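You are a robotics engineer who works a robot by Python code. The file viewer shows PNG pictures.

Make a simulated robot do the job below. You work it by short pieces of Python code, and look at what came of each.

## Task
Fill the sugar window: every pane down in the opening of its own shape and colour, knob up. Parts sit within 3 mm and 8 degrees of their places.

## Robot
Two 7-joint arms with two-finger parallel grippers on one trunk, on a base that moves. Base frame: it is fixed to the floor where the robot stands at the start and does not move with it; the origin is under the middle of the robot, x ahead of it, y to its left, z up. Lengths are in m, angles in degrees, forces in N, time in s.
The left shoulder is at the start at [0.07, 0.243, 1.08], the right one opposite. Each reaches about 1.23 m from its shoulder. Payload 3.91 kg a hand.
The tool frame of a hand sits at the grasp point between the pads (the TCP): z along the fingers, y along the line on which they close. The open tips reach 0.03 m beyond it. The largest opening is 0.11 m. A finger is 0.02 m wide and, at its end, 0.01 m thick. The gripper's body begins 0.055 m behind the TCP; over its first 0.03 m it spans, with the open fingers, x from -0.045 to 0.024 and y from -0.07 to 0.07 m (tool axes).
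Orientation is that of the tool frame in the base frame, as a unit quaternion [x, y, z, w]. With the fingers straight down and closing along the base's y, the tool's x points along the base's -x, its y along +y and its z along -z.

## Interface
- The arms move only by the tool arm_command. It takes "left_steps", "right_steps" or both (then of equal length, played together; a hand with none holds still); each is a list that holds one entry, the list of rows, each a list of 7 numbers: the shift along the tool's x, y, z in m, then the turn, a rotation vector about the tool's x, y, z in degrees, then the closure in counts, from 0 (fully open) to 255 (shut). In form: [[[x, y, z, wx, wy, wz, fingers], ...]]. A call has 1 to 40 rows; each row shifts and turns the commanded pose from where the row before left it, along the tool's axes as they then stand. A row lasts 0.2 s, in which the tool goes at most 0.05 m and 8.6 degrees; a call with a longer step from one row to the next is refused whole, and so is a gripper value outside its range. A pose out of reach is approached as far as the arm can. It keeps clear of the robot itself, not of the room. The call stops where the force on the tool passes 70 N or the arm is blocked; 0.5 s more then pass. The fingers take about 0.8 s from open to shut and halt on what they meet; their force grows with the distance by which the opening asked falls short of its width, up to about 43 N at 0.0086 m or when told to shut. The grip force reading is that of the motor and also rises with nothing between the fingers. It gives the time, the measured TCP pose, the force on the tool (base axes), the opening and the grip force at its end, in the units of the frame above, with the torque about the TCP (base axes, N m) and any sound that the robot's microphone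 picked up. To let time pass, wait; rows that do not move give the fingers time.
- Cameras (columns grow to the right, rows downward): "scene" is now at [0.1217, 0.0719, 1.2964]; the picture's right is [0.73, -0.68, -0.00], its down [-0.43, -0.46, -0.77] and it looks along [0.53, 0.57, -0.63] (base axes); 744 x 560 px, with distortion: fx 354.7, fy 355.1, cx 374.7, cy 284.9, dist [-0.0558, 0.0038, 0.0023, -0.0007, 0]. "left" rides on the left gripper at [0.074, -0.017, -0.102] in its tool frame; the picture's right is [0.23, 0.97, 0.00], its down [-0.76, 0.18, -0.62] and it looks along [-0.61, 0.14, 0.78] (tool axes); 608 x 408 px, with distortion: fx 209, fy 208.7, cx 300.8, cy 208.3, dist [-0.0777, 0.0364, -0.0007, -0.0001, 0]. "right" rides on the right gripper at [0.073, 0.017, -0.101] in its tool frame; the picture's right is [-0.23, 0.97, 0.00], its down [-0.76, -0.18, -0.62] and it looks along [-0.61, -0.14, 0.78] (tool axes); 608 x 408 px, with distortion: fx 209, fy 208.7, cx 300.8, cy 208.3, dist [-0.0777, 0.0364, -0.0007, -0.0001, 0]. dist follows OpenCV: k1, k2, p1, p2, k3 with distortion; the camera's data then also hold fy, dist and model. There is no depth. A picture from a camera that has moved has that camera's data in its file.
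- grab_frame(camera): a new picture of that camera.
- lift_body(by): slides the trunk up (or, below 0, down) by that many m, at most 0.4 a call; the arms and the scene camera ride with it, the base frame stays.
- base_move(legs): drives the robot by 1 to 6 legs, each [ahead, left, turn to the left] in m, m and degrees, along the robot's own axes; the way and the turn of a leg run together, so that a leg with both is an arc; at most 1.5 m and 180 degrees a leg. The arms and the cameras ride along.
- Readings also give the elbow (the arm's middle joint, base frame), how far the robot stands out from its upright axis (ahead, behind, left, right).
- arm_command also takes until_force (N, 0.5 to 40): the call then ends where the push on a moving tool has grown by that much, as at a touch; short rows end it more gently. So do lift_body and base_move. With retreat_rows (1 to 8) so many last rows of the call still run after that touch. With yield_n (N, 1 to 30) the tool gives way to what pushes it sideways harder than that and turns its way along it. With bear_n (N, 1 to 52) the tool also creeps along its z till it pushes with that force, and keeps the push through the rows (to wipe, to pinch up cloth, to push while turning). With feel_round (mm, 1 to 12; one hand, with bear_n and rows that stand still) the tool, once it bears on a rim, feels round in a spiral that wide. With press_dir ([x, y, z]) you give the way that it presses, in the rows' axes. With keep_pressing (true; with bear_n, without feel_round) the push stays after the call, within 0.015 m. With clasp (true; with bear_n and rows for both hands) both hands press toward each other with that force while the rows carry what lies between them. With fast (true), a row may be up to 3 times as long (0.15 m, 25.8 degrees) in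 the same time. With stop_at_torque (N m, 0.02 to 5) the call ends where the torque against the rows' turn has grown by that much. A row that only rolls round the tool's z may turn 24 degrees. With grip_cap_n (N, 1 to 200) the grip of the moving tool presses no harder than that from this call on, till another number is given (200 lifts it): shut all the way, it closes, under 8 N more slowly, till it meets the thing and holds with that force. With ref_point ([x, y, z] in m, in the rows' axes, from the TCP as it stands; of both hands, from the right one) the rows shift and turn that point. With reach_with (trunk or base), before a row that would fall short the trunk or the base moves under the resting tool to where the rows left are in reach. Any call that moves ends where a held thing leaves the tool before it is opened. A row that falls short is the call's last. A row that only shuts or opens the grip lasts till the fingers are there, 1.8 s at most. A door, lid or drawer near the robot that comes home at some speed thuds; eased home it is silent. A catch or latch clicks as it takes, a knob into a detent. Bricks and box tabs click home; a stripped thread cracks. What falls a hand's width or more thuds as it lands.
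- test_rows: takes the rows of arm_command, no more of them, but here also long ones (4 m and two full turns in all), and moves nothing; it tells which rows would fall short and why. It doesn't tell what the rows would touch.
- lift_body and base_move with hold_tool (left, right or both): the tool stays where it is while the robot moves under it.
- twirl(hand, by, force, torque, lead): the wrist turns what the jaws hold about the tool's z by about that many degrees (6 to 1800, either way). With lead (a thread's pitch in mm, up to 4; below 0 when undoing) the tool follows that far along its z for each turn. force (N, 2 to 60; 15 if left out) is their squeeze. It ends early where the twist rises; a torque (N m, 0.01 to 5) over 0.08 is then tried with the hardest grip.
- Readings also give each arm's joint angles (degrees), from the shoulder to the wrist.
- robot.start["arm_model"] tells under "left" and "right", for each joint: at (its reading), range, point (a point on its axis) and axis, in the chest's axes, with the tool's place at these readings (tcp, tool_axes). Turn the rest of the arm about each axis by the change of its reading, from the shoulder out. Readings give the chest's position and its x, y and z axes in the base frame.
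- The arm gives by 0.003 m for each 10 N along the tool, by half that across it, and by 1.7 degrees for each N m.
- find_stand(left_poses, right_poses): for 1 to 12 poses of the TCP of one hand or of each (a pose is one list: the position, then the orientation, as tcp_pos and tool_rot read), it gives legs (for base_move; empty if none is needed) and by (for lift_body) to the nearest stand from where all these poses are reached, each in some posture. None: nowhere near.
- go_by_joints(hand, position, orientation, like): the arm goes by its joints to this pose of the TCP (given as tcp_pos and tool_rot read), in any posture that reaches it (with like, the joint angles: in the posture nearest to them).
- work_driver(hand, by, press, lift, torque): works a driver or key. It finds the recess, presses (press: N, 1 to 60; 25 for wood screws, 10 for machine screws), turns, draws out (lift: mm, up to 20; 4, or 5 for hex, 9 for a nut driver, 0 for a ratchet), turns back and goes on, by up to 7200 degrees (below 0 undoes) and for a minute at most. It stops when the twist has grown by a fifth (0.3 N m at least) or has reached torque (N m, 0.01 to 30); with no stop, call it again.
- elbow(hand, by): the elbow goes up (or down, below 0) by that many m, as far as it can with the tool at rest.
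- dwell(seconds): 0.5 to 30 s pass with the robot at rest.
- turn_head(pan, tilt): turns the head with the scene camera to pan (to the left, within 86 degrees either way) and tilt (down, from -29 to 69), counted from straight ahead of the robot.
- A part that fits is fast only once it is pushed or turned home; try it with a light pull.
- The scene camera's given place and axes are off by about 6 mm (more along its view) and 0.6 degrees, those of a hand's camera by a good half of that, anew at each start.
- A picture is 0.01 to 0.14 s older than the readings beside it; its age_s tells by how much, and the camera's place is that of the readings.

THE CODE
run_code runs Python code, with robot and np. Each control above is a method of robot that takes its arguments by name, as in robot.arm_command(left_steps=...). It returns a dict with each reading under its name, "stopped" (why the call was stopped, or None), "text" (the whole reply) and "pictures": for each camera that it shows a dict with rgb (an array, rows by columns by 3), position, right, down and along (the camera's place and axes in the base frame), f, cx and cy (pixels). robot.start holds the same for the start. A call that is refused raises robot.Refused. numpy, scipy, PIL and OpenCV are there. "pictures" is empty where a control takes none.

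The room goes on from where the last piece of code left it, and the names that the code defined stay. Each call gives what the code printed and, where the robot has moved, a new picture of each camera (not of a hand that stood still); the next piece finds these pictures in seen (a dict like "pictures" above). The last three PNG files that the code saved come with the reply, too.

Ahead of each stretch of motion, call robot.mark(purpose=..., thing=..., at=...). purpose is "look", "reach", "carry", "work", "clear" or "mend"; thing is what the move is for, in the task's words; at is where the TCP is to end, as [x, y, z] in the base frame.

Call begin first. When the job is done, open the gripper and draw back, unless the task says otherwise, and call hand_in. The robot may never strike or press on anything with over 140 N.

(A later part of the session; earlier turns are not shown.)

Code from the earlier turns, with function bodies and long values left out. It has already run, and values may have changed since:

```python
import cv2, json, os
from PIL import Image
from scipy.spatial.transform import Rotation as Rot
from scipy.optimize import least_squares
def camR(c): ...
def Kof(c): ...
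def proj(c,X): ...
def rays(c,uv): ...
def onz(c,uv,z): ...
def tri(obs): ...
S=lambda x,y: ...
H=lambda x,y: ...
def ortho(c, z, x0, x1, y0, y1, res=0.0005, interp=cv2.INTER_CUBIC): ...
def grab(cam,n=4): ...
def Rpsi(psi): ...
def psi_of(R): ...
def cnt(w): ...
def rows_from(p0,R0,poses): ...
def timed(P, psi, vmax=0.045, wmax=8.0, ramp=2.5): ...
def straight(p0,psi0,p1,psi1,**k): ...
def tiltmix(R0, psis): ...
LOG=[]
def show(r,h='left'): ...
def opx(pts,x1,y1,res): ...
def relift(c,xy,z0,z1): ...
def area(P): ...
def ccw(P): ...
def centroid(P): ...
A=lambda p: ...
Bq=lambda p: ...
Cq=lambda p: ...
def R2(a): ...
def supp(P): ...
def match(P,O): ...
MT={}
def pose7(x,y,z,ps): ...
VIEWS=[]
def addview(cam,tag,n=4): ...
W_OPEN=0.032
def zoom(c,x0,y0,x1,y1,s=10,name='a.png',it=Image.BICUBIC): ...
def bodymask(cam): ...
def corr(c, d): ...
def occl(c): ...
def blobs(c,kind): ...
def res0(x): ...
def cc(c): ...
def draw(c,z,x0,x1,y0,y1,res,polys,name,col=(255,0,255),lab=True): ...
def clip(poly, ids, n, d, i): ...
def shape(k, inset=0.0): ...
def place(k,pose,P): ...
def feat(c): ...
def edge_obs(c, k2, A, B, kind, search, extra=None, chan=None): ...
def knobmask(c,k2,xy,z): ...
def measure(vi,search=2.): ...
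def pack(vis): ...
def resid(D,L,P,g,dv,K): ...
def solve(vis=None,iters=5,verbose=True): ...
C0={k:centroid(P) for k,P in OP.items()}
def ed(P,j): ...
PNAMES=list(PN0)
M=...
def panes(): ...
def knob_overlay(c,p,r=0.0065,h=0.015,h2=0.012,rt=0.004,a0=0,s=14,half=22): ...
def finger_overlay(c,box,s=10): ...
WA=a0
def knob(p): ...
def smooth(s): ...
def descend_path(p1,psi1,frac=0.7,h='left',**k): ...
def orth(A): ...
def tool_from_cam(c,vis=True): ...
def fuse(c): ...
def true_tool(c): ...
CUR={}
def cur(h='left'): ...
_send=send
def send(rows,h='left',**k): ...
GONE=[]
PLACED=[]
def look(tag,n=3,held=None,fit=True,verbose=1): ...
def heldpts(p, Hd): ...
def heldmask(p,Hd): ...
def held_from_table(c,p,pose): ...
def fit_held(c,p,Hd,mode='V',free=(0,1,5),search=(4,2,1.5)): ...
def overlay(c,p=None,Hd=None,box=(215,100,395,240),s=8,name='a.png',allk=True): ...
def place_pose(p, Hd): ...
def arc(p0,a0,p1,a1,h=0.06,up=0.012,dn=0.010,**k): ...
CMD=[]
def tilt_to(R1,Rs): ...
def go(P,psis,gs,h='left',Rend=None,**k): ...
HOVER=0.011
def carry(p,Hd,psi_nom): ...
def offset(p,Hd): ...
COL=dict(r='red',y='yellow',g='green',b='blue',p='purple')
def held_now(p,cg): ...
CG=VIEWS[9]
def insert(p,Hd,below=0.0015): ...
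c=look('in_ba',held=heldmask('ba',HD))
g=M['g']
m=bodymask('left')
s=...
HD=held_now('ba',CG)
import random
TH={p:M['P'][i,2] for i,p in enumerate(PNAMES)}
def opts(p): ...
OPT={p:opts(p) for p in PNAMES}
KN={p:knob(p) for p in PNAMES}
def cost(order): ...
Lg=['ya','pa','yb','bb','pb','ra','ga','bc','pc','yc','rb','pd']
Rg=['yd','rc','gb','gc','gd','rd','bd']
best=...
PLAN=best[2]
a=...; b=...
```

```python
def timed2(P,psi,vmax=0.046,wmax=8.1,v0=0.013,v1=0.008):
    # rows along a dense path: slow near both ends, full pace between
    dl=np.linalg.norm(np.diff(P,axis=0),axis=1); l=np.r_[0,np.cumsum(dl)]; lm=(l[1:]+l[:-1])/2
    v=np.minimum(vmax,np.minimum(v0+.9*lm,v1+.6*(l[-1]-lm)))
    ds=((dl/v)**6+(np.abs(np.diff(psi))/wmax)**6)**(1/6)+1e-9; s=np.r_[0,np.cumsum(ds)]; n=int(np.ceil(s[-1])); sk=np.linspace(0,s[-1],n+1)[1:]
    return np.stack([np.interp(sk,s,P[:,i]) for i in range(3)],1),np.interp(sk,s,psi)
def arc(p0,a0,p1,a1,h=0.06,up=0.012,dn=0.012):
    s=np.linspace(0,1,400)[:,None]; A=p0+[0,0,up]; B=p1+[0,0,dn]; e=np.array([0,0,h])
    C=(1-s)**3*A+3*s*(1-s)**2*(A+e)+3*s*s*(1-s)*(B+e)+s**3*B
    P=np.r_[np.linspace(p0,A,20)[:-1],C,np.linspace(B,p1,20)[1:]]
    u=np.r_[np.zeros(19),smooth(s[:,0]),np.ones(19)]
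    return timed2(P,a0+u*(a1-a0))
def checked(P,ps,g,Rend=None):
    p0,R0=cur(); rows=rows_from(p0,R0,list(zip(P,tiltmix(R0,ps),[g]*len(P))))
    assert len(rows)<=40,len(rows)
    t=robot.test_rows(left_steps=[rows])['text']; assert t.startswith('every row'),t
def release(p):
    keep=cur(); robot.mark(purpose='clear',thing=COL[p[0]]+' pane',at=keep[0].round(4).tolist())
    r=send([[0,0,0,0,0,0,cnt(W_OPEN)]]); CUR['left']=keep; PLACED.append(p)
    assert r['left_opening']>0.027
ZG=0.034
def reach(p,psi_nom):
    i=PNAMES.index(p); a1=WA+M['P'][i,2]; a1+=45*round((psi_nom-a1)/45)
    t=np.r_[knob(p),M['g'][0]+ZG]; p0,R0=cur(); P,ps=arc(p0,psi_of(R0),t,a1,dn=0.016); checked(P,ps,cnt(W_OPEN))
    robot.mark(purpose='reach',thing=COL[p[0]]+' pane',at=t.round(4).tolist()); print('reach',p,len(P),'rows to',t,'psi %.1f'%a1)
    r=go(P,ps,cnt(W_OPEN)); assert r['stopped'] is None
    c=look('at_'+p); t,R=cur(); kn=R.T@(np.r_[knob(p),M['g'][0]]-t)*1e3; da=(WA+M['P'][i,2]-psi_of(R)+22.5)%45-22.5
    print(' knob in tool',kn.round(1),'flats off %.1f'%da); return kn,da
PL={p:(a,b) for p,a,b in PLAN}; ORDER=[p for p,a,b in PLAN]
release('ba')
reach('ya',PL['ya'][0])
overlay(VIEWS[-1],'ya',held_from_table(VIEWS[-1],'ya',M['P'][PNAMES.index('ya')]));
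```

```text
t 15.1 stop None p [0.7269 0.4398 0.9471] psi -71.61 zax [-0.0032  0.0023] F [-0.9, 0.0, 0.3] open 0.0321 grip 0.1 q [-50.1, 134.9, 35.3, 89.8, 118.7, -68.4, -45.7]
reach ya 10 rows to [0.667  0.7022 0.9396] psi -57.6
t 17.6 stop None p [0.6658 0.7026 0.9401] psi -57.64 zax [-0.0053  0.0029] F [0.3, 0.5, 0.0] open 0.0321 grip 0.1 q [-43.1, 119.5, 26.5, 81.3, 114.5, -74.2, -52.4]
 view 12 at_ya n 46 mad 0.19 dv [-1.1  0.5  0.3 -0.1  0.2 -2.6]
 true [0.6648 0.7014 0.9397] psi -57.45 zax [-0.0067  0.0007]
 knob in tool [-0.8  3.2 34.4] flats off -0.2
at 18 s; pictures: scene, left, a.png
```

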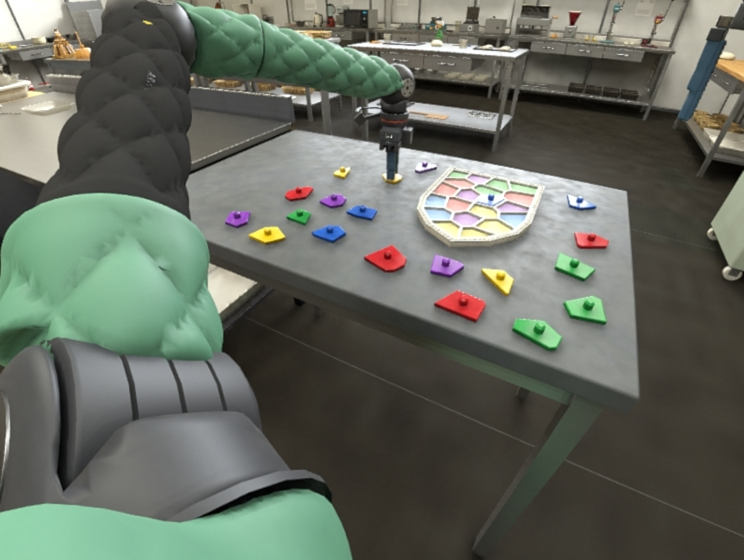

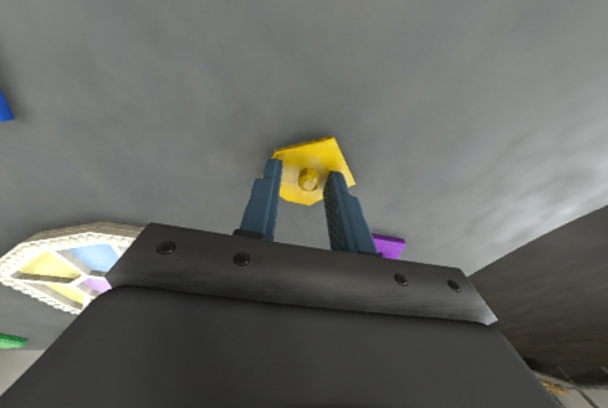

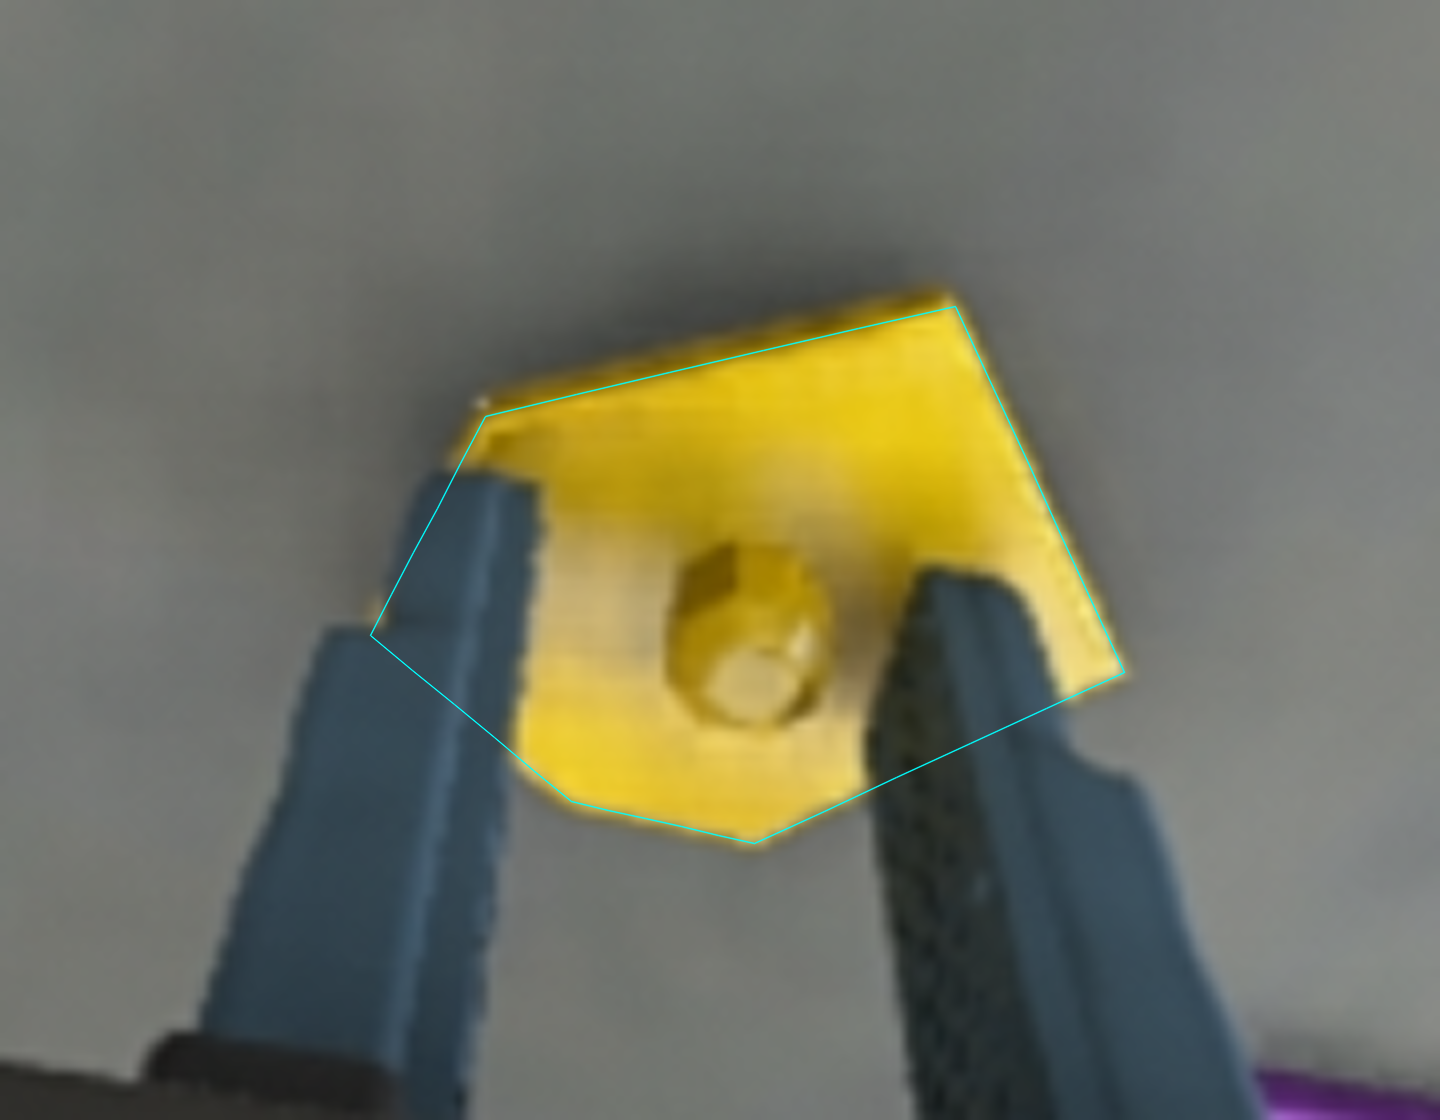

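```python
def T4(p,R): T=np.eye(4); T[:3,:3]=R; T[:3,3]=p; return T
# chain of the commanded shifts, to learn where the commanded pose stands
CH=[np.eye(4)]; 
for p0,R0,p1,R1,nv in CMD: CH.append(CH[-1]@np.linalg.inv(T4(p0,R0))@T4(p1,R1))
for vi,j in((9,0),(10,1),(11,2),(12,3)): VIEWS[vi]['ch']=CH[j]
CHAIN=[CH[-1]]
def send(rows,h='left',**k):
    CUR.clear()
    if h=='left':
        for w in rows: CHAIN[0]=CHAIN[0]@T4(w[:3],Rot.from_rotvec(np.radians(w[3:6])).as_matrix())
    return _send(rows,h,**k)
_look=look
def look(*a,**k):
    c=_look(*a,**k); c['ch']=CHAIN[0].copy(); return c
def cmd_est(last=14,verbose=False):
    Vs=[c for c in VIEWS if 'ch' in c][-last:]; X=[T4(*true_tool(c)) for c in Vs]; rel=[np.linalg.inv(CHAIN[0])@c['ch'] for c in Vs]
    B=X[-1]@np.linalg.inv(rel[-1])
    def f(x):
        C=B@T4(x[:3]*1e-3,Rot.from_rotvec(x[3:]*1e-3).as_matrix()); r=[]
        for A,Tr in zip(X,rel):
            E=C@Tr; r.append(np.r_[(A[:3,3]-E[:3,3])*1e3,Rot.from_matrix(A[:3,:3]@E[:3,:3].T).as_rotvec()*1e3/4])
        return np.concatenate(r)
    s=least_squares(f,np.zeros(6)); x=s.x
    if verbose:
        for c,e in zip(Vs,s.fun.reshape(-1,6)): print('  ',c['tag'],e[:3].round(2),np.degrees(e[3:]*4e-3).round(2))
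    C=B@T4(x[:3]*1e-3,Rot.from_rotvec(x[3:]*1e-3).as_matrix()); return C[:3,3],C[:3,:3]
cmd_est(verbose=True)
def grip(p):
    t,R=cur(); kn=R.T@(np.r_[knob(p),M['g'][0]]-t)
    assert abs(kn[0])<.006 and abs(kn[1])<.006 and .0305<kn[2]<.039,kn
    d=[kn[0] if abs(kn[0])>.003 else 0,kn[1] if abs(kn[1])>.0015 else 0,kn[2]-ZG if abs(kn[2]-ZG)>.0015 else 0]
    rows=[[*d,0,0,0,255]]+([[0,0,0,0,0,0,255]] if any(d) else [])
    r=send(rows,grip_cap_n=20); GONE.append(p)
    assert .011<r['left_opening']<.0145 and r['left_grip_force']>12
    c=look('grip_'+p); return c
GRIPS={'ba':CG}
def held_now(p,cg,pri=(.6,.8,1,30,30,15)):
    k=MT[p][0]; H0=held_from_table(cg,p,M['P'][PNAMES.index(p)])
    # the pads centre the knob and square its flats
    da=(psi_of(H0[0].T)-WA+22.5)%45-22.5; Rn=Rot.from_euler('z',-da,degrees=True).as_matrix(); Rn=H0[0]@Rn.T
    kw=np.r_[centroid(shape(k,M['g'][3])[0])-C0[k],0]; kn=H0[0]@kw+H0[1]; kn[1]=YK
    Hh=fit_held(cg,p,(Rn,kn-Rn@kw),pri=pri)[0]
    print(' flats off %.2f'%((psi_of(Hh[0].T)-WA+22.5)%45-22.5)); return Hh
YK=-0.0004
p='ya'; CG=GRIPS[p]=grip(p); HD=held_now(p,CG); overlay(CG,p,HD); cmd_est(verbose=True)
```

```text
grip_ba [0.91 0.02 0.39] [ 0.03 -0.08  0.09]
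   over_ba [ 0.13 -0.18 -1.05] [-0.   -0.12  0.05]
   in_ba [0.17 0.42 0.48] [-0.09 -0.12 -0.21]
   at_ya [-1.21 -0.27  0.19] [-0.05  0.26 -0.05]
t 19.0 stop None p [0.668  0.7033 0.94  ] psi -57.64 zax [0.0004 0.0089] F [-0.2, -0.6, 0.5] open 0.0131 grip 17.8 q [-43.4, 119.7, 26.6, 80.9, 114.4, -73.8, -52.5]
 view 13 grip_ya n 38 mad 0.29 dv [ 0.2  0.  -0.  -0.   0.  -1.7]
 true [0.6681 0.7031 0.9402] psi -57.50 zax [-0.0009  0.0065]
 held ya shift mm [-0.91  0.04  0.  ] turn [0.  0.  0.7] sd [0.15 0.2  8.32] edges [0, 1, 2, 2, 2, 3, 3, 3, 4, 4, 4, 5, 5] res [0.4, 0.5, 0.8, 0.8, 0.5, -0.1, -0.2, -0.2, 0.7, 0.3, 0.3, 0.5, 0.5] knob [-1.4 -0.3 34.9]
 flats off 0.70
   grip_ba [0.99 0.06 0.23] [-0.03 -0.06  0.09]
   over_ba [ 0.28 -0.07 -1.06] [-0.06 -0.1   0.05]
   in_ba [0.31 0.52 0.47] [-0.15 -0.11 -0.21]
   at_ya [-1.15 -0.23 -0.05] [-0.1   0.26 -0.05]
   grip_ya [-0.43 -0.29  0.42] [ 0.22 -0.05 -0.1 ]
at 19 s; pictures: scene, left, a.png
```

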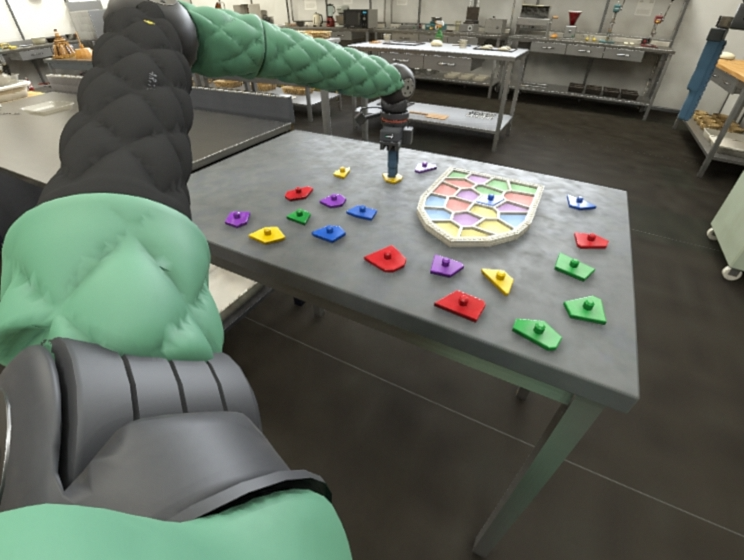

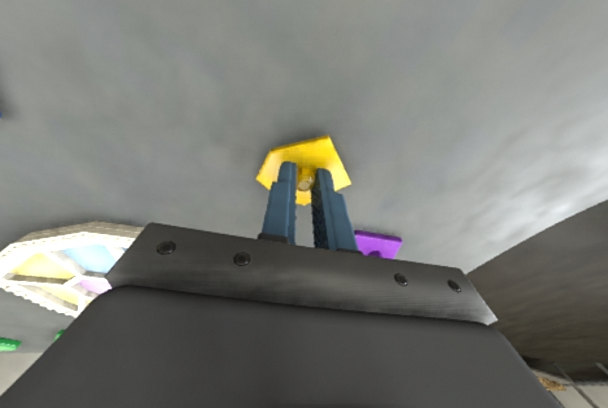

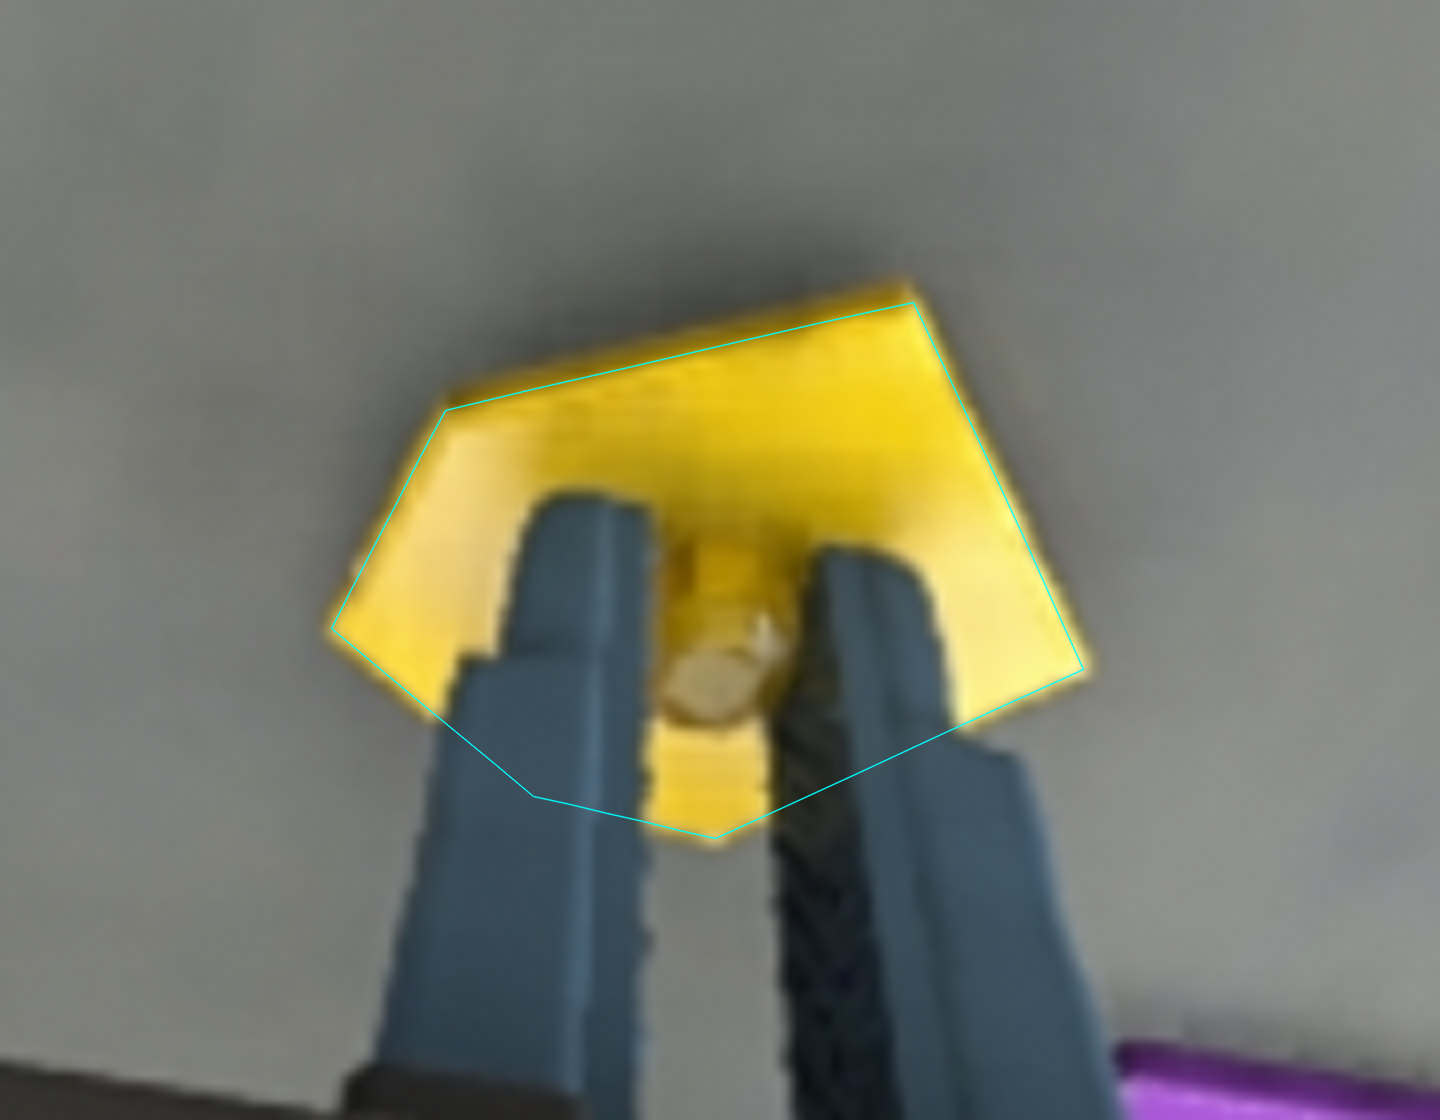

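```python
s=open('lib2.py').read()
s=s.replace("z=np.zeros(6); z[free]=y*1e-3;","z=np.zeros(6); z[free]=y[:-1]*1e-3;")
s=s.replace("-M['g'][9])*w/.22,y/np.array(pri)[free]]","-y[-1])*w/.22,y[:-1]/np.array(pri)[free],y[-1]/.35]")
s=s.replace("least_squares(f,x[free]*1e3,loss='soft_l1'); x[free]=s.x*1e-3","least_squares(f,np.r_[x[free]*1e3,0],loss='soft_l1'); x[free]=s.x[:-1]*1e-3")
s=s.replace("'sd',sd.round(2),'edges',jj.tolist(),'res',(s.fun[:len(O)]*.22/w).round(1).tolist()","'sd',sd[:-1].round(2),'edges',sorted(set(jj.tolist())),'off %.2f rms %.2f'%(s.x[-1],np.sqrt(np.mean((s.fun[:len(O)]*.22/w)**2)))")
open('lib2.py','w').write(s); exec(s)
def carry(p,Hd,psi_nom):
    t,R=place_pose(p,Hd); a1=psi_nom+(psi_of(R)-psi_nom+180)%360-180; CUR['left']=cmd_est(); p0,R0=cur(); a0=psi_of(R0)
    P,ps=arc(p0,a0,t+[0,0,HOVER],a1); checked(P,ps,255)
    robot.mark(purpose='carry',thing=COL[p[0]]+' pane',at=t.round(4).tolist())
    print('carry',p,len(P),'rows to',P[-1],'psi %.1f -> %.1f'%(a0,a1))
    r=go(P,ps,255); assert r['stopped'] is None and r['left_opening']>.011
    c=look('over_'+p,held=heldmask(p,Hd)); Hd=held_now(p,GRIPS[p]); offset(p,Hd); return Hd
def pics(p,Hd,cs,name='a.png'):
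    Image.fromarray(np.hstack([overlay(c,p,Hd,(245,115,365,235),5,None) for c in cs])).save(name)
HD=held_now(p,CG)
HD=carry(p,HD,PL[p][1]); pics(p,HD,[CG,VIEWS[-1]]); cmd_est(verbose=True);
```

```text
held ya shift mm [-1.01  0.2   0.  ] turn [0.   0.   0.43] sd [0.1 0.1 5.7] edges [0, 1, 2, 3, 4, 5] off 0.41 rms 0.25 knob [-1.4 -0.2 34.9]
 flats off 0.43
carry ya 10 rows to [0.6689 0.4213 0.9588] psi -57.4 -> -26.4
t 22.0 stop None p [0.6696 0.4214 0.9593] psi -26.46 zax [0.0029 0.0034] F [-0.1, 0.8, 0.5] open 0.013 grip 17.1 q [-41.6, 135.1, 27.7, 99.4, 120.2, -64.5, 3.0]
 view 14 over_ya n 176 mad 0.11 dv [-0.2 -1.   0.7 -1.9  1.1  0.7]
 true [0.6694 0.4208 0.9583] psi -26.38 zax [0.0044 0.0041]
 held ya shift mm [-0.95  0.35  0.  ] turn [0.   0.   0.46] sd [0.1  0.1  5.72] edges [0, 1, 2, 3, 4, 5] off 0.49 rms 0.25 knob [-1.2 -0.  34.9]
 flats off 0.46
 to go mm [ -0.1    0.36 -10.6 ] deg 0.04
   grip_ba [0.9  0.09 0.45] [-0.05  0.01  0.1 ]
   over_ba [ 0.24  0.01 -0.92] [-0.12 -0.07  0.02]
   in_ba [0.27 0.58 0.62] [-0.21 -0.08 -0.24]
   at_ya [-1.28 -0.23 -0.18] [-0.14  0.3  -0.05]
   grip_ya [-0.51 -0.07  0.4 ] [ 0.18 -0.01 -0.1 ]
   over_ya [ 0.38 -0.38 -0.36] [ 0.19 -0.22 -0.02]
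at 22 s; pictures: scene, left, a.png
```

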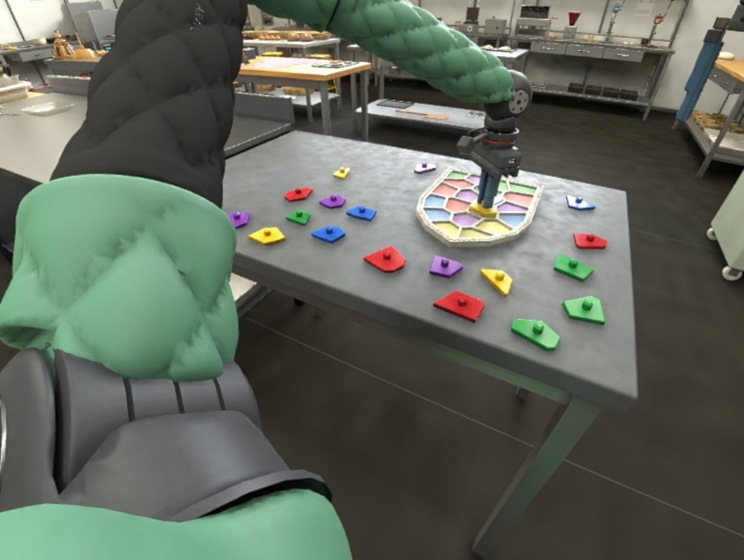

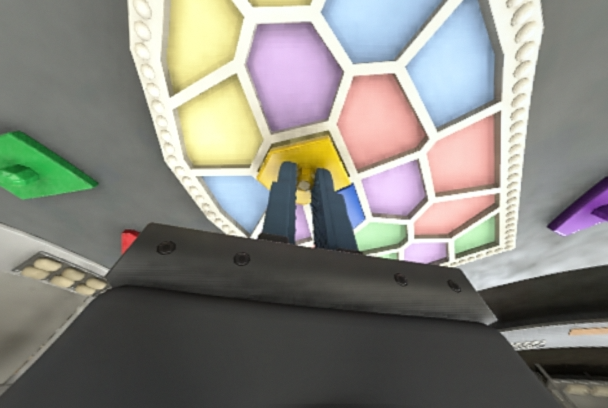

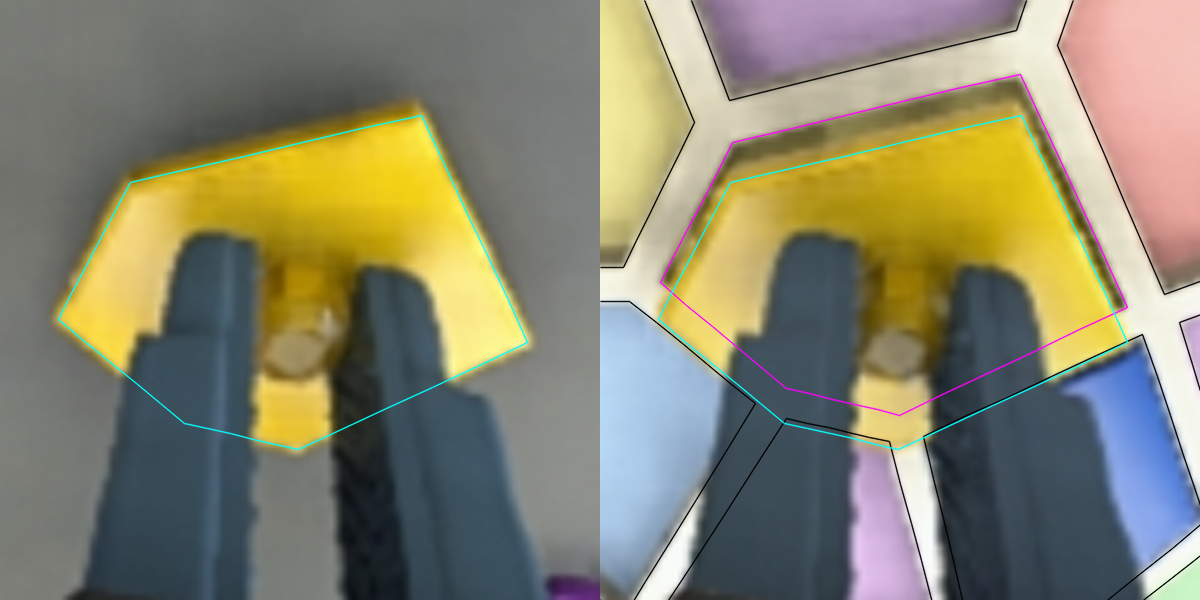

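```python
def pane_err(p,Hd,c=None):
    # shift (mm) and turn that the held pane lacks, and its height over the frame's top
    k=MT[p][0]; t,R=cur() if c is None else true_tool(c); X=t+R@Hd[1]; A=R@Hd[0]
    d=np.r_[C0[k],M['g'][1]]-X; da=-np.degrees(np.arctan2(A[1,0]-A[0,1],A[0,0]+A[1,1]))
    return d,da
def insert(p,Hd,below=0.0015):
    d,da=pane_err(p,Hd); assert np.linalg.norm(d[:2])<.005 and abs(da)<3,(d,da)
    if abs(da)<.45: da=0
    if np.linalg.norm(d[:2])<.0002: d[:2]=0
    p0,R0=cmd_est(); dz=-d[2]; n=int(np.ceil((dz-0.001)/0.0025))
    zs=list(-np.linspace(0,dz-0.001,n+1)[1:])+[-dz+0.001-(0.001+below)*f for f in(.55,1)]
    if np.linalg.norm(d[:2])>.0015: zs=[-.0005]+zs
    Rz=Rot.from_euler('z',da,degrees=True).as_matrix()
    r=send(rows_from(p0,R0,[(p0+[d[0],d[1],z],Rz@R0,255) for z in zs]),until_force=3.5)
    c=look('in_'+p,held=heldmask(p,Hd)); Hd=held_now(p,GRIPS[p]); d,da=pane_err(p,Hd)
    print(' SEAT',p,'off mm',(d[:2]*1e3).round(2),'deg %.2f'%da,'over frame %.2f mm'%(-d[2]*1e3))
    return Hd,-d[2]<0.0012
_reach=reach
def reach(p,psi_nom):
    CUR['left']=cmd_est(); return _reach(p,psi_nom)
HD,ok=insert(p,HD); pics(p,HD,[CG,VIEWS[-2],VIEWS[-1]]); print(ok)
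if ok:
    release(p); p='bb'; reach(p,PL[p][0]); CG=GRIPS[p]=grip(p); HD=held_now(p,CG); pics(p,HD,[VIEWS[-2],CG],'b.png')
cmd_est(verbose=True);
```

```text
t 23.9 stop stopped in row 6 (left hand): the force on the tool changed by as much as was asked; the commanded pose now lies on the row's line, as far along as the tool got p [0.6696 0.4219 0.9474] psi -26.35 zax [0.0009 0.0039] F [-1.5, -1.9, -0.1] open 0.013 grip 16.9 q [-42.4, 135.0, 27.6, 99.5, 119.8, -63.7, 3.1]
 view 15 in_ya n 165 mad 0.11 dv [-0.1 -0.4  0.1 -1.5 -0.3  1. ]
 true [0.6693 0.4218 0.9473] psi -26.34 zax [0.0023 0.0024]
 held ya shift mm [-0.95  0.4   0.  ] turn [0.   0.   0.44] sd [0.1  0.1  5.53] edges [0, 1, 2, 3, 4, 5] off 0.50 rms 0.25 knob [-1.1  0.  34.9]
 flats off 0.44
 SEAT ya off mm [-0.11 -0.52] deg -0.02 over frame -0.38 mm
True
t 24.6 stop None p [0.6692 0.4219 0.9479] psi -26.35 zax [0.0005 0.0019] F [0.9, -1.3, 0.5] open 0.0319 grip 0.0 q [-42.4, 134.9, 27.6, 99.5, 119.9, -63.8, 3.0]
reach bb 10 rows to [0.4809 0.6119 0.9394] psi -38.0
t 27.0 stop None p [0.4812 0.6127 0.9403] psi -37.92 zax [-0.0006 -0.0019] F [-0.2, 0.1, -0.2] open 0.0319 grip 0.1 q [-6.0, 102.8, 3.1, 113.0, 100.3, -81.7, -14.8]
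 view 16 at_bb n 79 mad 0.32 dv [ 0.   0.7  0.5 -0.2 -2.1  0.4]
 true [0.4826 0.612  0.9391] psi -38.02 zax [-0.     -0.0042]
 knob in tool [ 1.5 -1.1 33.7] flats off -0.0
t 29.3 stop None p [0.4826 0.6128 0.9392] psi -38.07 zax [ 0.0006 -0.0044] F [0.0, -0.4, 0.3] open 0.0128 grip 17.8 q [-5.7, 102.7, 2.9, 113.0, 100.3, -81.9, -14.9]
 view 17 grip_bb n 70 mad 0.18 dv [-0.1  0.1 -0.7  0.6 -0.6  0.7]
 true [0.482  0.6121 0.9397] psi -38.10 zax [ 0.0008 -0.0047]
 held bb shift mm [0.56 0.44 0.  ] turn [ 0.    0.   -0.74] sd [0.14 0.09 4.81] edges [0, 1, 2, 3, 4] off 0.10 rms 0.40 knob [ 1.7  0.1 34.3]
 flats off -0.74
   grip_ba [0.41 0.07 0.46] [-0.01  0.02  0.09]
   over_ba [-0.15 -0.09 -1.12] [-0.07 -0.05  0.04]
   in_ba [-0.13  0.48  0.41] [-0.15 -0.06 -0.22]
   at_ya [-1.73 -0.32 -0.33] [-0.11  0.31 -0.04]
   grip_ya [-0.9  -0.04  0.35] [ 0.22 -0.   -0.1 ]
   over_ya [ 0.01 -0.42 -0.49] [ 0.26 -0.18  0.  ]
   in_ya [0.2  0.14 0.57] [ 0.16 -0.09  0.03]
   at_bb [ 1.46  0.03 -0.25] [-0.2  -0.01  0.05]
   grip_bb [0.83 0.15 0.41] [-0.23 -0.04 -0.05]
at 29 s; pictures: scene, left, a.png, b.png
```

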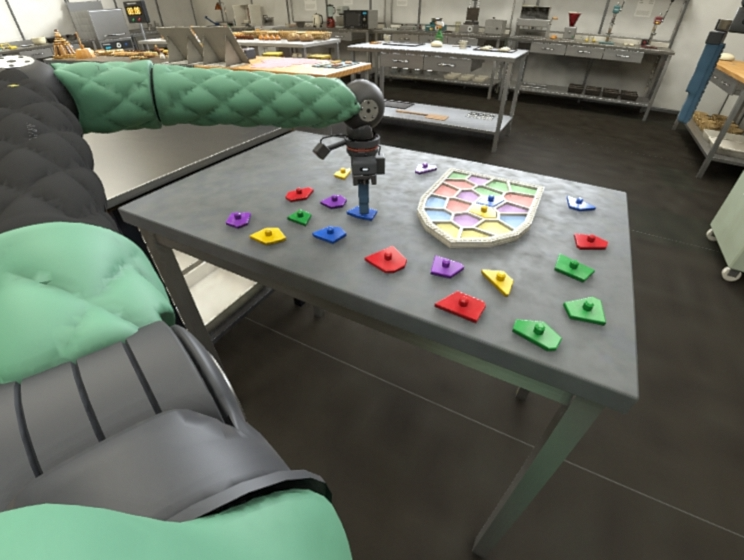

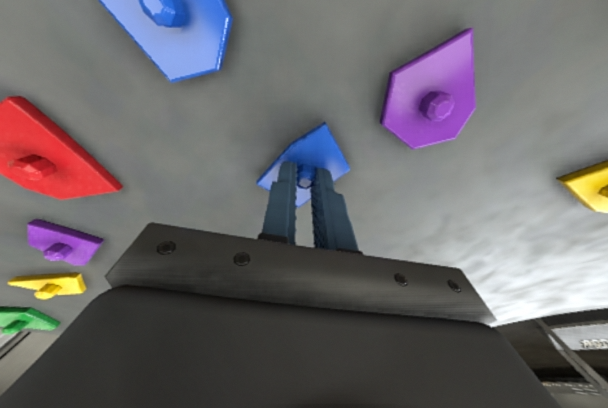

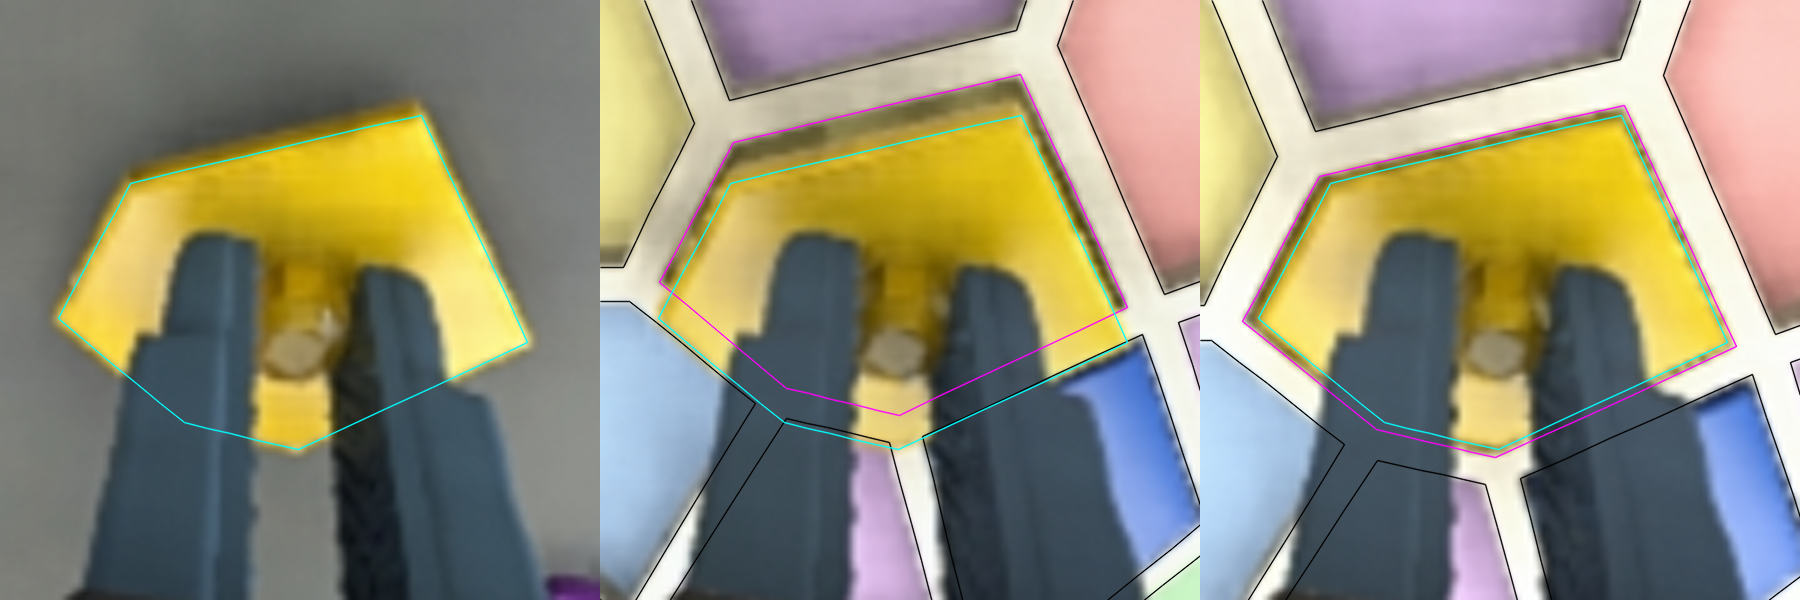

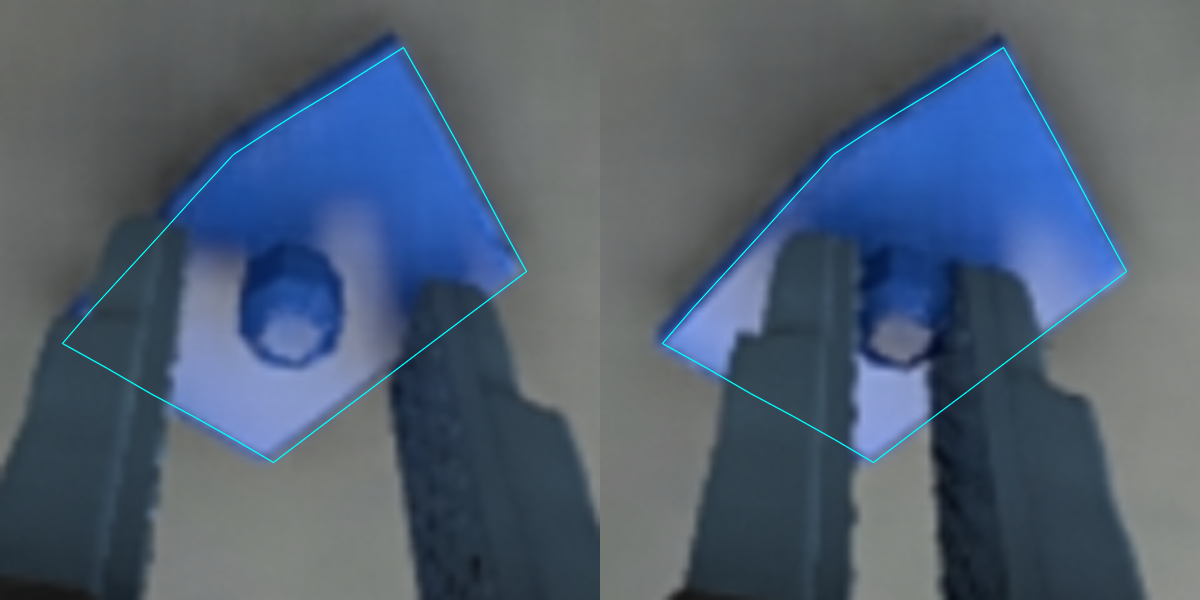

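```python
import io, contextlib
def quiet(f,*a,**k):
    with contextlib.redirect_stdout(io.StringIO()): return f(*a,**k)
def slip(p,Hd,c):
    a=quiet(fit_held,GRIPS[p],p,Hd,'C',pri=(2,2,1,30,30,50))[0]; b=quiet(fit_held,c,p,Hd,'C',pri=(2,2,1,30,30,50))[0]
    d=(b[1]-a[1])[:2]*1e3; t=np.degrees(Rot.from_matrix(b[0]@a[0].T).as_rotvec()[2]); print(' slip check mm',d.round(2),'deg %.2f'%t); return np.linalg.norm(d),abs(t)
def show(r,h='left'):
    print('t',r['clock'],'stop',(r['stopped'] or '-')[:60],'F',r[h+'_force'],'open',r[h+'_opening'],'q',r[h+'_joint angles'])
    for l in r['text'].split('\n'):
        if any(w in l.lower() for w in ['sound','short','heard','micro','left the','thud','click']): print('  !!',l)
def insert(p,Hd,below=0.0013):
    d,da=pane_err(p,Hd); assert np.linalg.norm(d[:2])<.005 and abs(da)<3,(d,da)
    if abs(da)<.45: da=0
    if np.linalg.norm(d[:2])<.0002: d[:2]=0
    p0,R0=cmd_est(); dz=-d[2]; n=int(np.ceil((dz-0.001)/0.0025))
    zs=list(-np.linspace(0,dz-0.001,n+1)[1:])+[-dz+0.001-(0.001+below)*f for f in(.55,1)]
    if np.linalg.norm(d[:2])>.0015: zs=[-.0005]+zs
    Rz=Rot.from_euler('z',da,degrees=True).as_matrix()
    r=send(rows_from(p0,R0,[(p0+[d[0],d[1],z],Rz@R0,255) for z in zs]),until_force=3.5)
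    c=look('in_'+p,held=heldmask(p,Hd)); Hd=quiet(held_now,p,GRIPS[p]); d,da=pane_err(p,Hd)
    if r['stopped']:
        back=cur()[0][2]-0.0004-(p0[2]+zs[-1]); CHAIN[0]=CHAIN[0]@T4([0,0,-max(back,0)],np.eye(3)); c['ch']=CHAIN[0].copy()
    print(' SEAT',p,'off mm',(d[:2]*1e3).round(2),'deg %.2f'%da,'over frame %.2f mm'%(-d[2]*1e3))
    return Hd,-d[2]<0.0012
def cycle(fetch=True):
    global p,HD,CG
    HD=carry(p,HD,PL[p][1]); co=VIEWS[-1]; s=slip(p,HD,co); d,da=pane_err(p,HD); print(' pane lacks mm',(d*1e3).round(2),'deg %.2f'%da)
    if s[0]>1.3 or s[1]>2.5: pics(p,HD,[CG,co]); print('CHECK'); return
    HD,ok=insert(p,HD); pics(p,HD,[CG,co,VIEWS[-1]]); s=slip(p,HD,VIEWS[-1])
    if not ok or s[0]>1.6: print('NOT SEATED / CHECK'); return
    if fetch: nxt()
def nxt():
    global p,HD,CG
    release(p); p=ORDER[ORDER.index(p)+1]; reach(p,PL[p][0]); CG=GRIPS[p]=grip(p); HD=held_now(p,CG); pics(p,HD,[VIEWS[-2],CG],'b.png')
cycle()
```

```text
carry bb 13 rows to [0.6303 0.5249 0.9581] psi -38.1 -> -117.5
t 32.5 stop - F [0.0, 0.0, -0.7] open 0.0128 q [-39.5, 121.4, 29.9, 100.0, 111.8, -72.6, -92.4]
 view 18 over_bb n 158 mad 0.12 dv [ 0.4 -0.6 -0.5 -1.6 -1.2  0.9]
 true [0.6308 0.5252 0.9582] psi -117.39 zax [-0.0015 -0.007 ]
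 held bb shift mm [0.55 0.12 0.  ] turn [ 0.    0.   -0.75] sd [0.14 0.09 4.75] edges [0, 1, 2, 3, 4] off 0.12 rms 0.41 knob [ 2.2 -0.3 34.3]
 flats off -0.75
 to go mm [ -1.12  -0.84 -11.06] deg -0.15
 slip check mm [0.46 0.3 ] deg 0.58
 pane lacks mm [ -1.2   -0.65 -11.03] deg -0.15
t 34.7 stop - F [-0.1, 0.1, 1.1] open 0.0128 q [-40.2, 121.3, 29.6, 100.4, 111.2, -71.6, -92.0]
 view 19 in_bb n 138 mad 0.12 dv [ 0.6 -0.2  0.3 -2.4 -0.9  0. ]
 true [0.6288 0.5244 0.9469] psi -117.34 zax [-0.0009 -0.0067]
 SEAT bb off mm [0.56 0.29] deg -0.20 over frame -0.26 mm
 slip check mm [0.13 0.68] deg 0.44
t 35.8 stop - F [0.1, 0.0, -0.6] open 0.032 q [-40.3, 121.6, 29.6, 100.2, 111.4, -71.9, -92.0]
reach ra 11 rows to [0.4305 0.7934 0.9394] psi -126.5
t 38.6 stop - F [0.3, -1.3, -0.9] open 0.032 q [-19.0, 76.7, 37.7, 101.1, 80.0, -109.4, -123.6]
 view 20 at_ra n 92 mad 0.28 dv [ 0.3  0.5 -0.3 -0.4 -1.2 -0.6]
 true [0.4288 0.7925 0.9421] psi -126.38 zax [0.0013 0.002 ]
 knob in tool [ 2.2  0.4 36.9] flats off -0.7
t 39.4 stop - F [-0.1, 0.1, 0.1] open 0.0203 q [-19.0, 76.6, 37.4, 101.0, 80.0, -109.1, -123.6]
Traceback (most recent call last):
  File "code32", line 36, in <module>
    cycle()
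    ~~~~~^^
  File "code32", line 32, in cycle
    if fetch: nxt()
              ~~~^^
  File "code32", line 35, in nxt
    release(p); p=ORDER[ORDER.index(p)+1]; reach(p,PL[p][0]); CG=GRIPS[p]=grip(p); HD=held_now(p,CG); pics(p,HD,[VIEWS[-2],CG],'b.png')
                                                                          ~~~~^^^
  File "code29", line 35, in grip
    assert .011<r['left_opening']<.0145 and r['left_grip_force']>12
           ^^^^^^^^^^^^^^^^^^^^^^^^^^^^^^^^^^^^^^^^^^^^^^^^^^^^^^^^
AssertionError
at 40 s; pictures: scene, left, a.png
```

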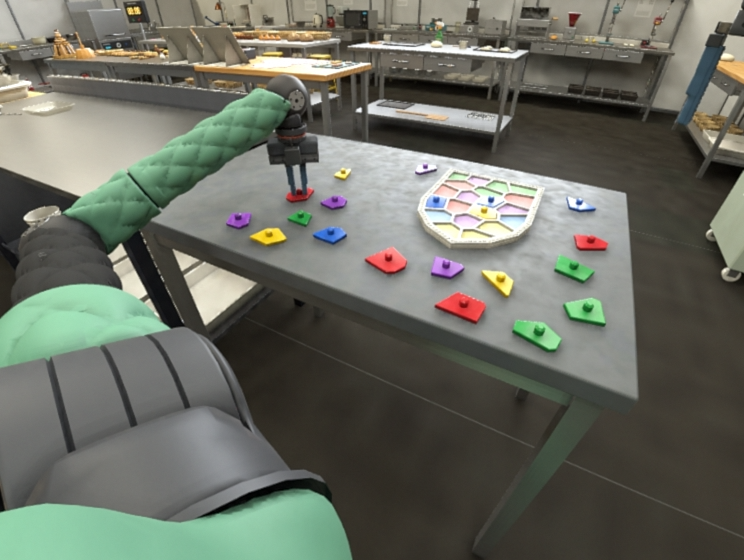

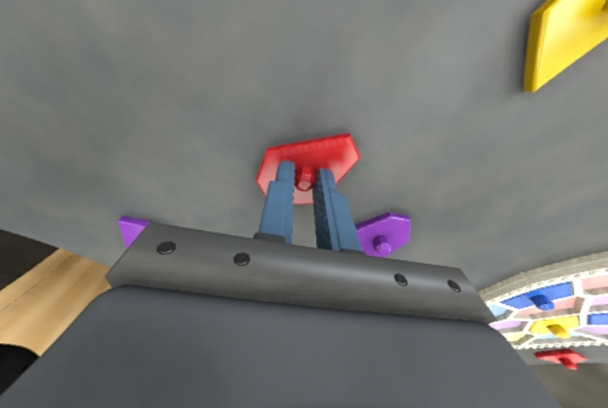

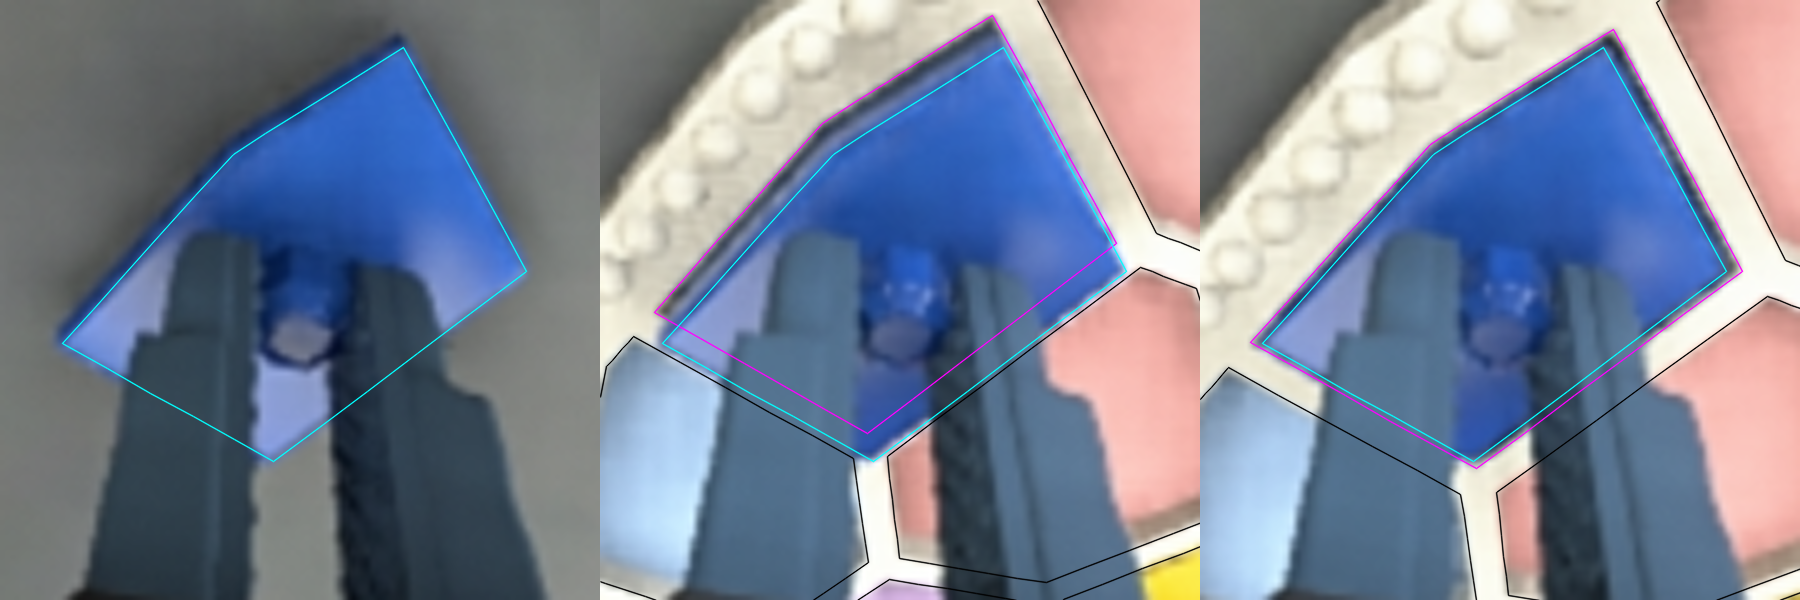

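```python
print([ (l['left_elbow'],l['chest position']) for l in LOG[-8:]])
r=send([[0,0,0,0,0,0,255]]); print(r['text'])
CG=GRIPS[p]=look('grip_'+p); HD=held_now(p,CG); pics(p,HD,[VIEWS[-2],CG],'b.png')
sc_=cc(VIEWS[3]); print('table corners',onz(sc_,[(121,207),(293,130),(627,192),(638,397)],0.8995))
```

```text
[([0.2463, 0.6135, 1.3525], [-0.1053, 0.0029, 1.0803]), ([0.002, 0.7707, 1.1979], [-0.1081, 0.0057, 1.0798]), ([0.0034, 0.7715, 1.1974], [-0.1081, 0.0057, 1.0798]), ([0.1664, 0.6964, 1.2894], [-0.1066, 0.0044, 1.0794]), ([0.1679, 0.6947, 1.2838], [-0.1068, 0.0045, 1.0794]), ([0.1727, 0.6928, 1.2873], [-0.1067, 0.0045, 1.0794]), ([-0.0494, 0.7738, 0.9763], [-0.1087, 0.0054, 1.0818]), ([-0.0534, 0.7755, 0.976], [-0.1087, 0.0054, 1.0818])]
t 40.0 stop - F [-0.3, -0.2, -0.4] open 0.0129 q [-19.0, 76.7, 37.2, 100.9, 80.1, -109.1, -123.5]
clock: 40.0
left_tcp_pos: [0.4306, 0.7935, 0.9378]
left_tool_rot: [0.892, 0.452, -0.001, 0.001]
left_force: [-0.3, -0.2, -0.4]
left_mean force: [-0.21, 0.12, 0.35]
left_wrist_torque: [0.03, 0.0, 0.03]
left_opening: 0.0129
left_grip_force: 18.5
left_joint angles: [-19.0, 76.7, 37.2, 100.9, 80.1, -109.1, -123.5]
left_elbow: [-0.0534, 0.7764, 0.9738]
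right_tcp_pos: [0.5227, 0.0701, 1.2253]
right_tool_rot: [0.0, 1.0, 0.0, -0.001]
right_force: [-0.2, 0.2, -0.3]
right_mean force: [0.48, -0.31, 0.1]
right_wrist_torque: [0.0, 0.0, 0.0]
right_opening: 0.1099
right_grip_force: 0.0
right_joint angles: [101.0, 18.6, -65.1, 100.9, -73.2, 115.1, -91.7]
right_elbow: [0.4605, -0.383, 1.199]
left joints allow a turn about the tool's z of: [40.0, -290.0]
trunk travel left (down, up): [-0.525, 0.415]
robot x, y, heading: [-0.1153, 0.0023, -0.3]
stands out: [0.702, 0.27, 0.887, 0.463]
chest position: [-0.1087, 0.0054, 1.0818]
chest axes: [[1.0, 0.0008, -0.0075], [-0.0009, 1.0, -0.0048], [0.0075, 0.0048, 1.0]]
head pan, tilt: [46.9, 38.8]
 view 21 grip_ra n 79 mad 0.24 dv [ 0.1  0.6 -0.1 -0.8 -1.  -0.9]
 true [0.4299 0.7924 0.9382] psi -126.28 zax [-0.0035 -0.0024]
 held ra shift mm [-0.48  0.13  0.  ] turn [0.   0.   0.63] sd [0.13 0.09 7.1 ] edges [0, 1, 2, 3, 4, 5] off 0.00 rms 0.19 knob [ 1.5 -0.3 33.1]
 flats off 0.63
table corners [[0.0837 1.0491 0.8995]
 [0.7232 1.2726 0.8995]
 [1.0716 0.2355 0.8995]
 [0.4179 0.0215 0.8995]]
at 40 s; pictures: scene, left, b.png
```

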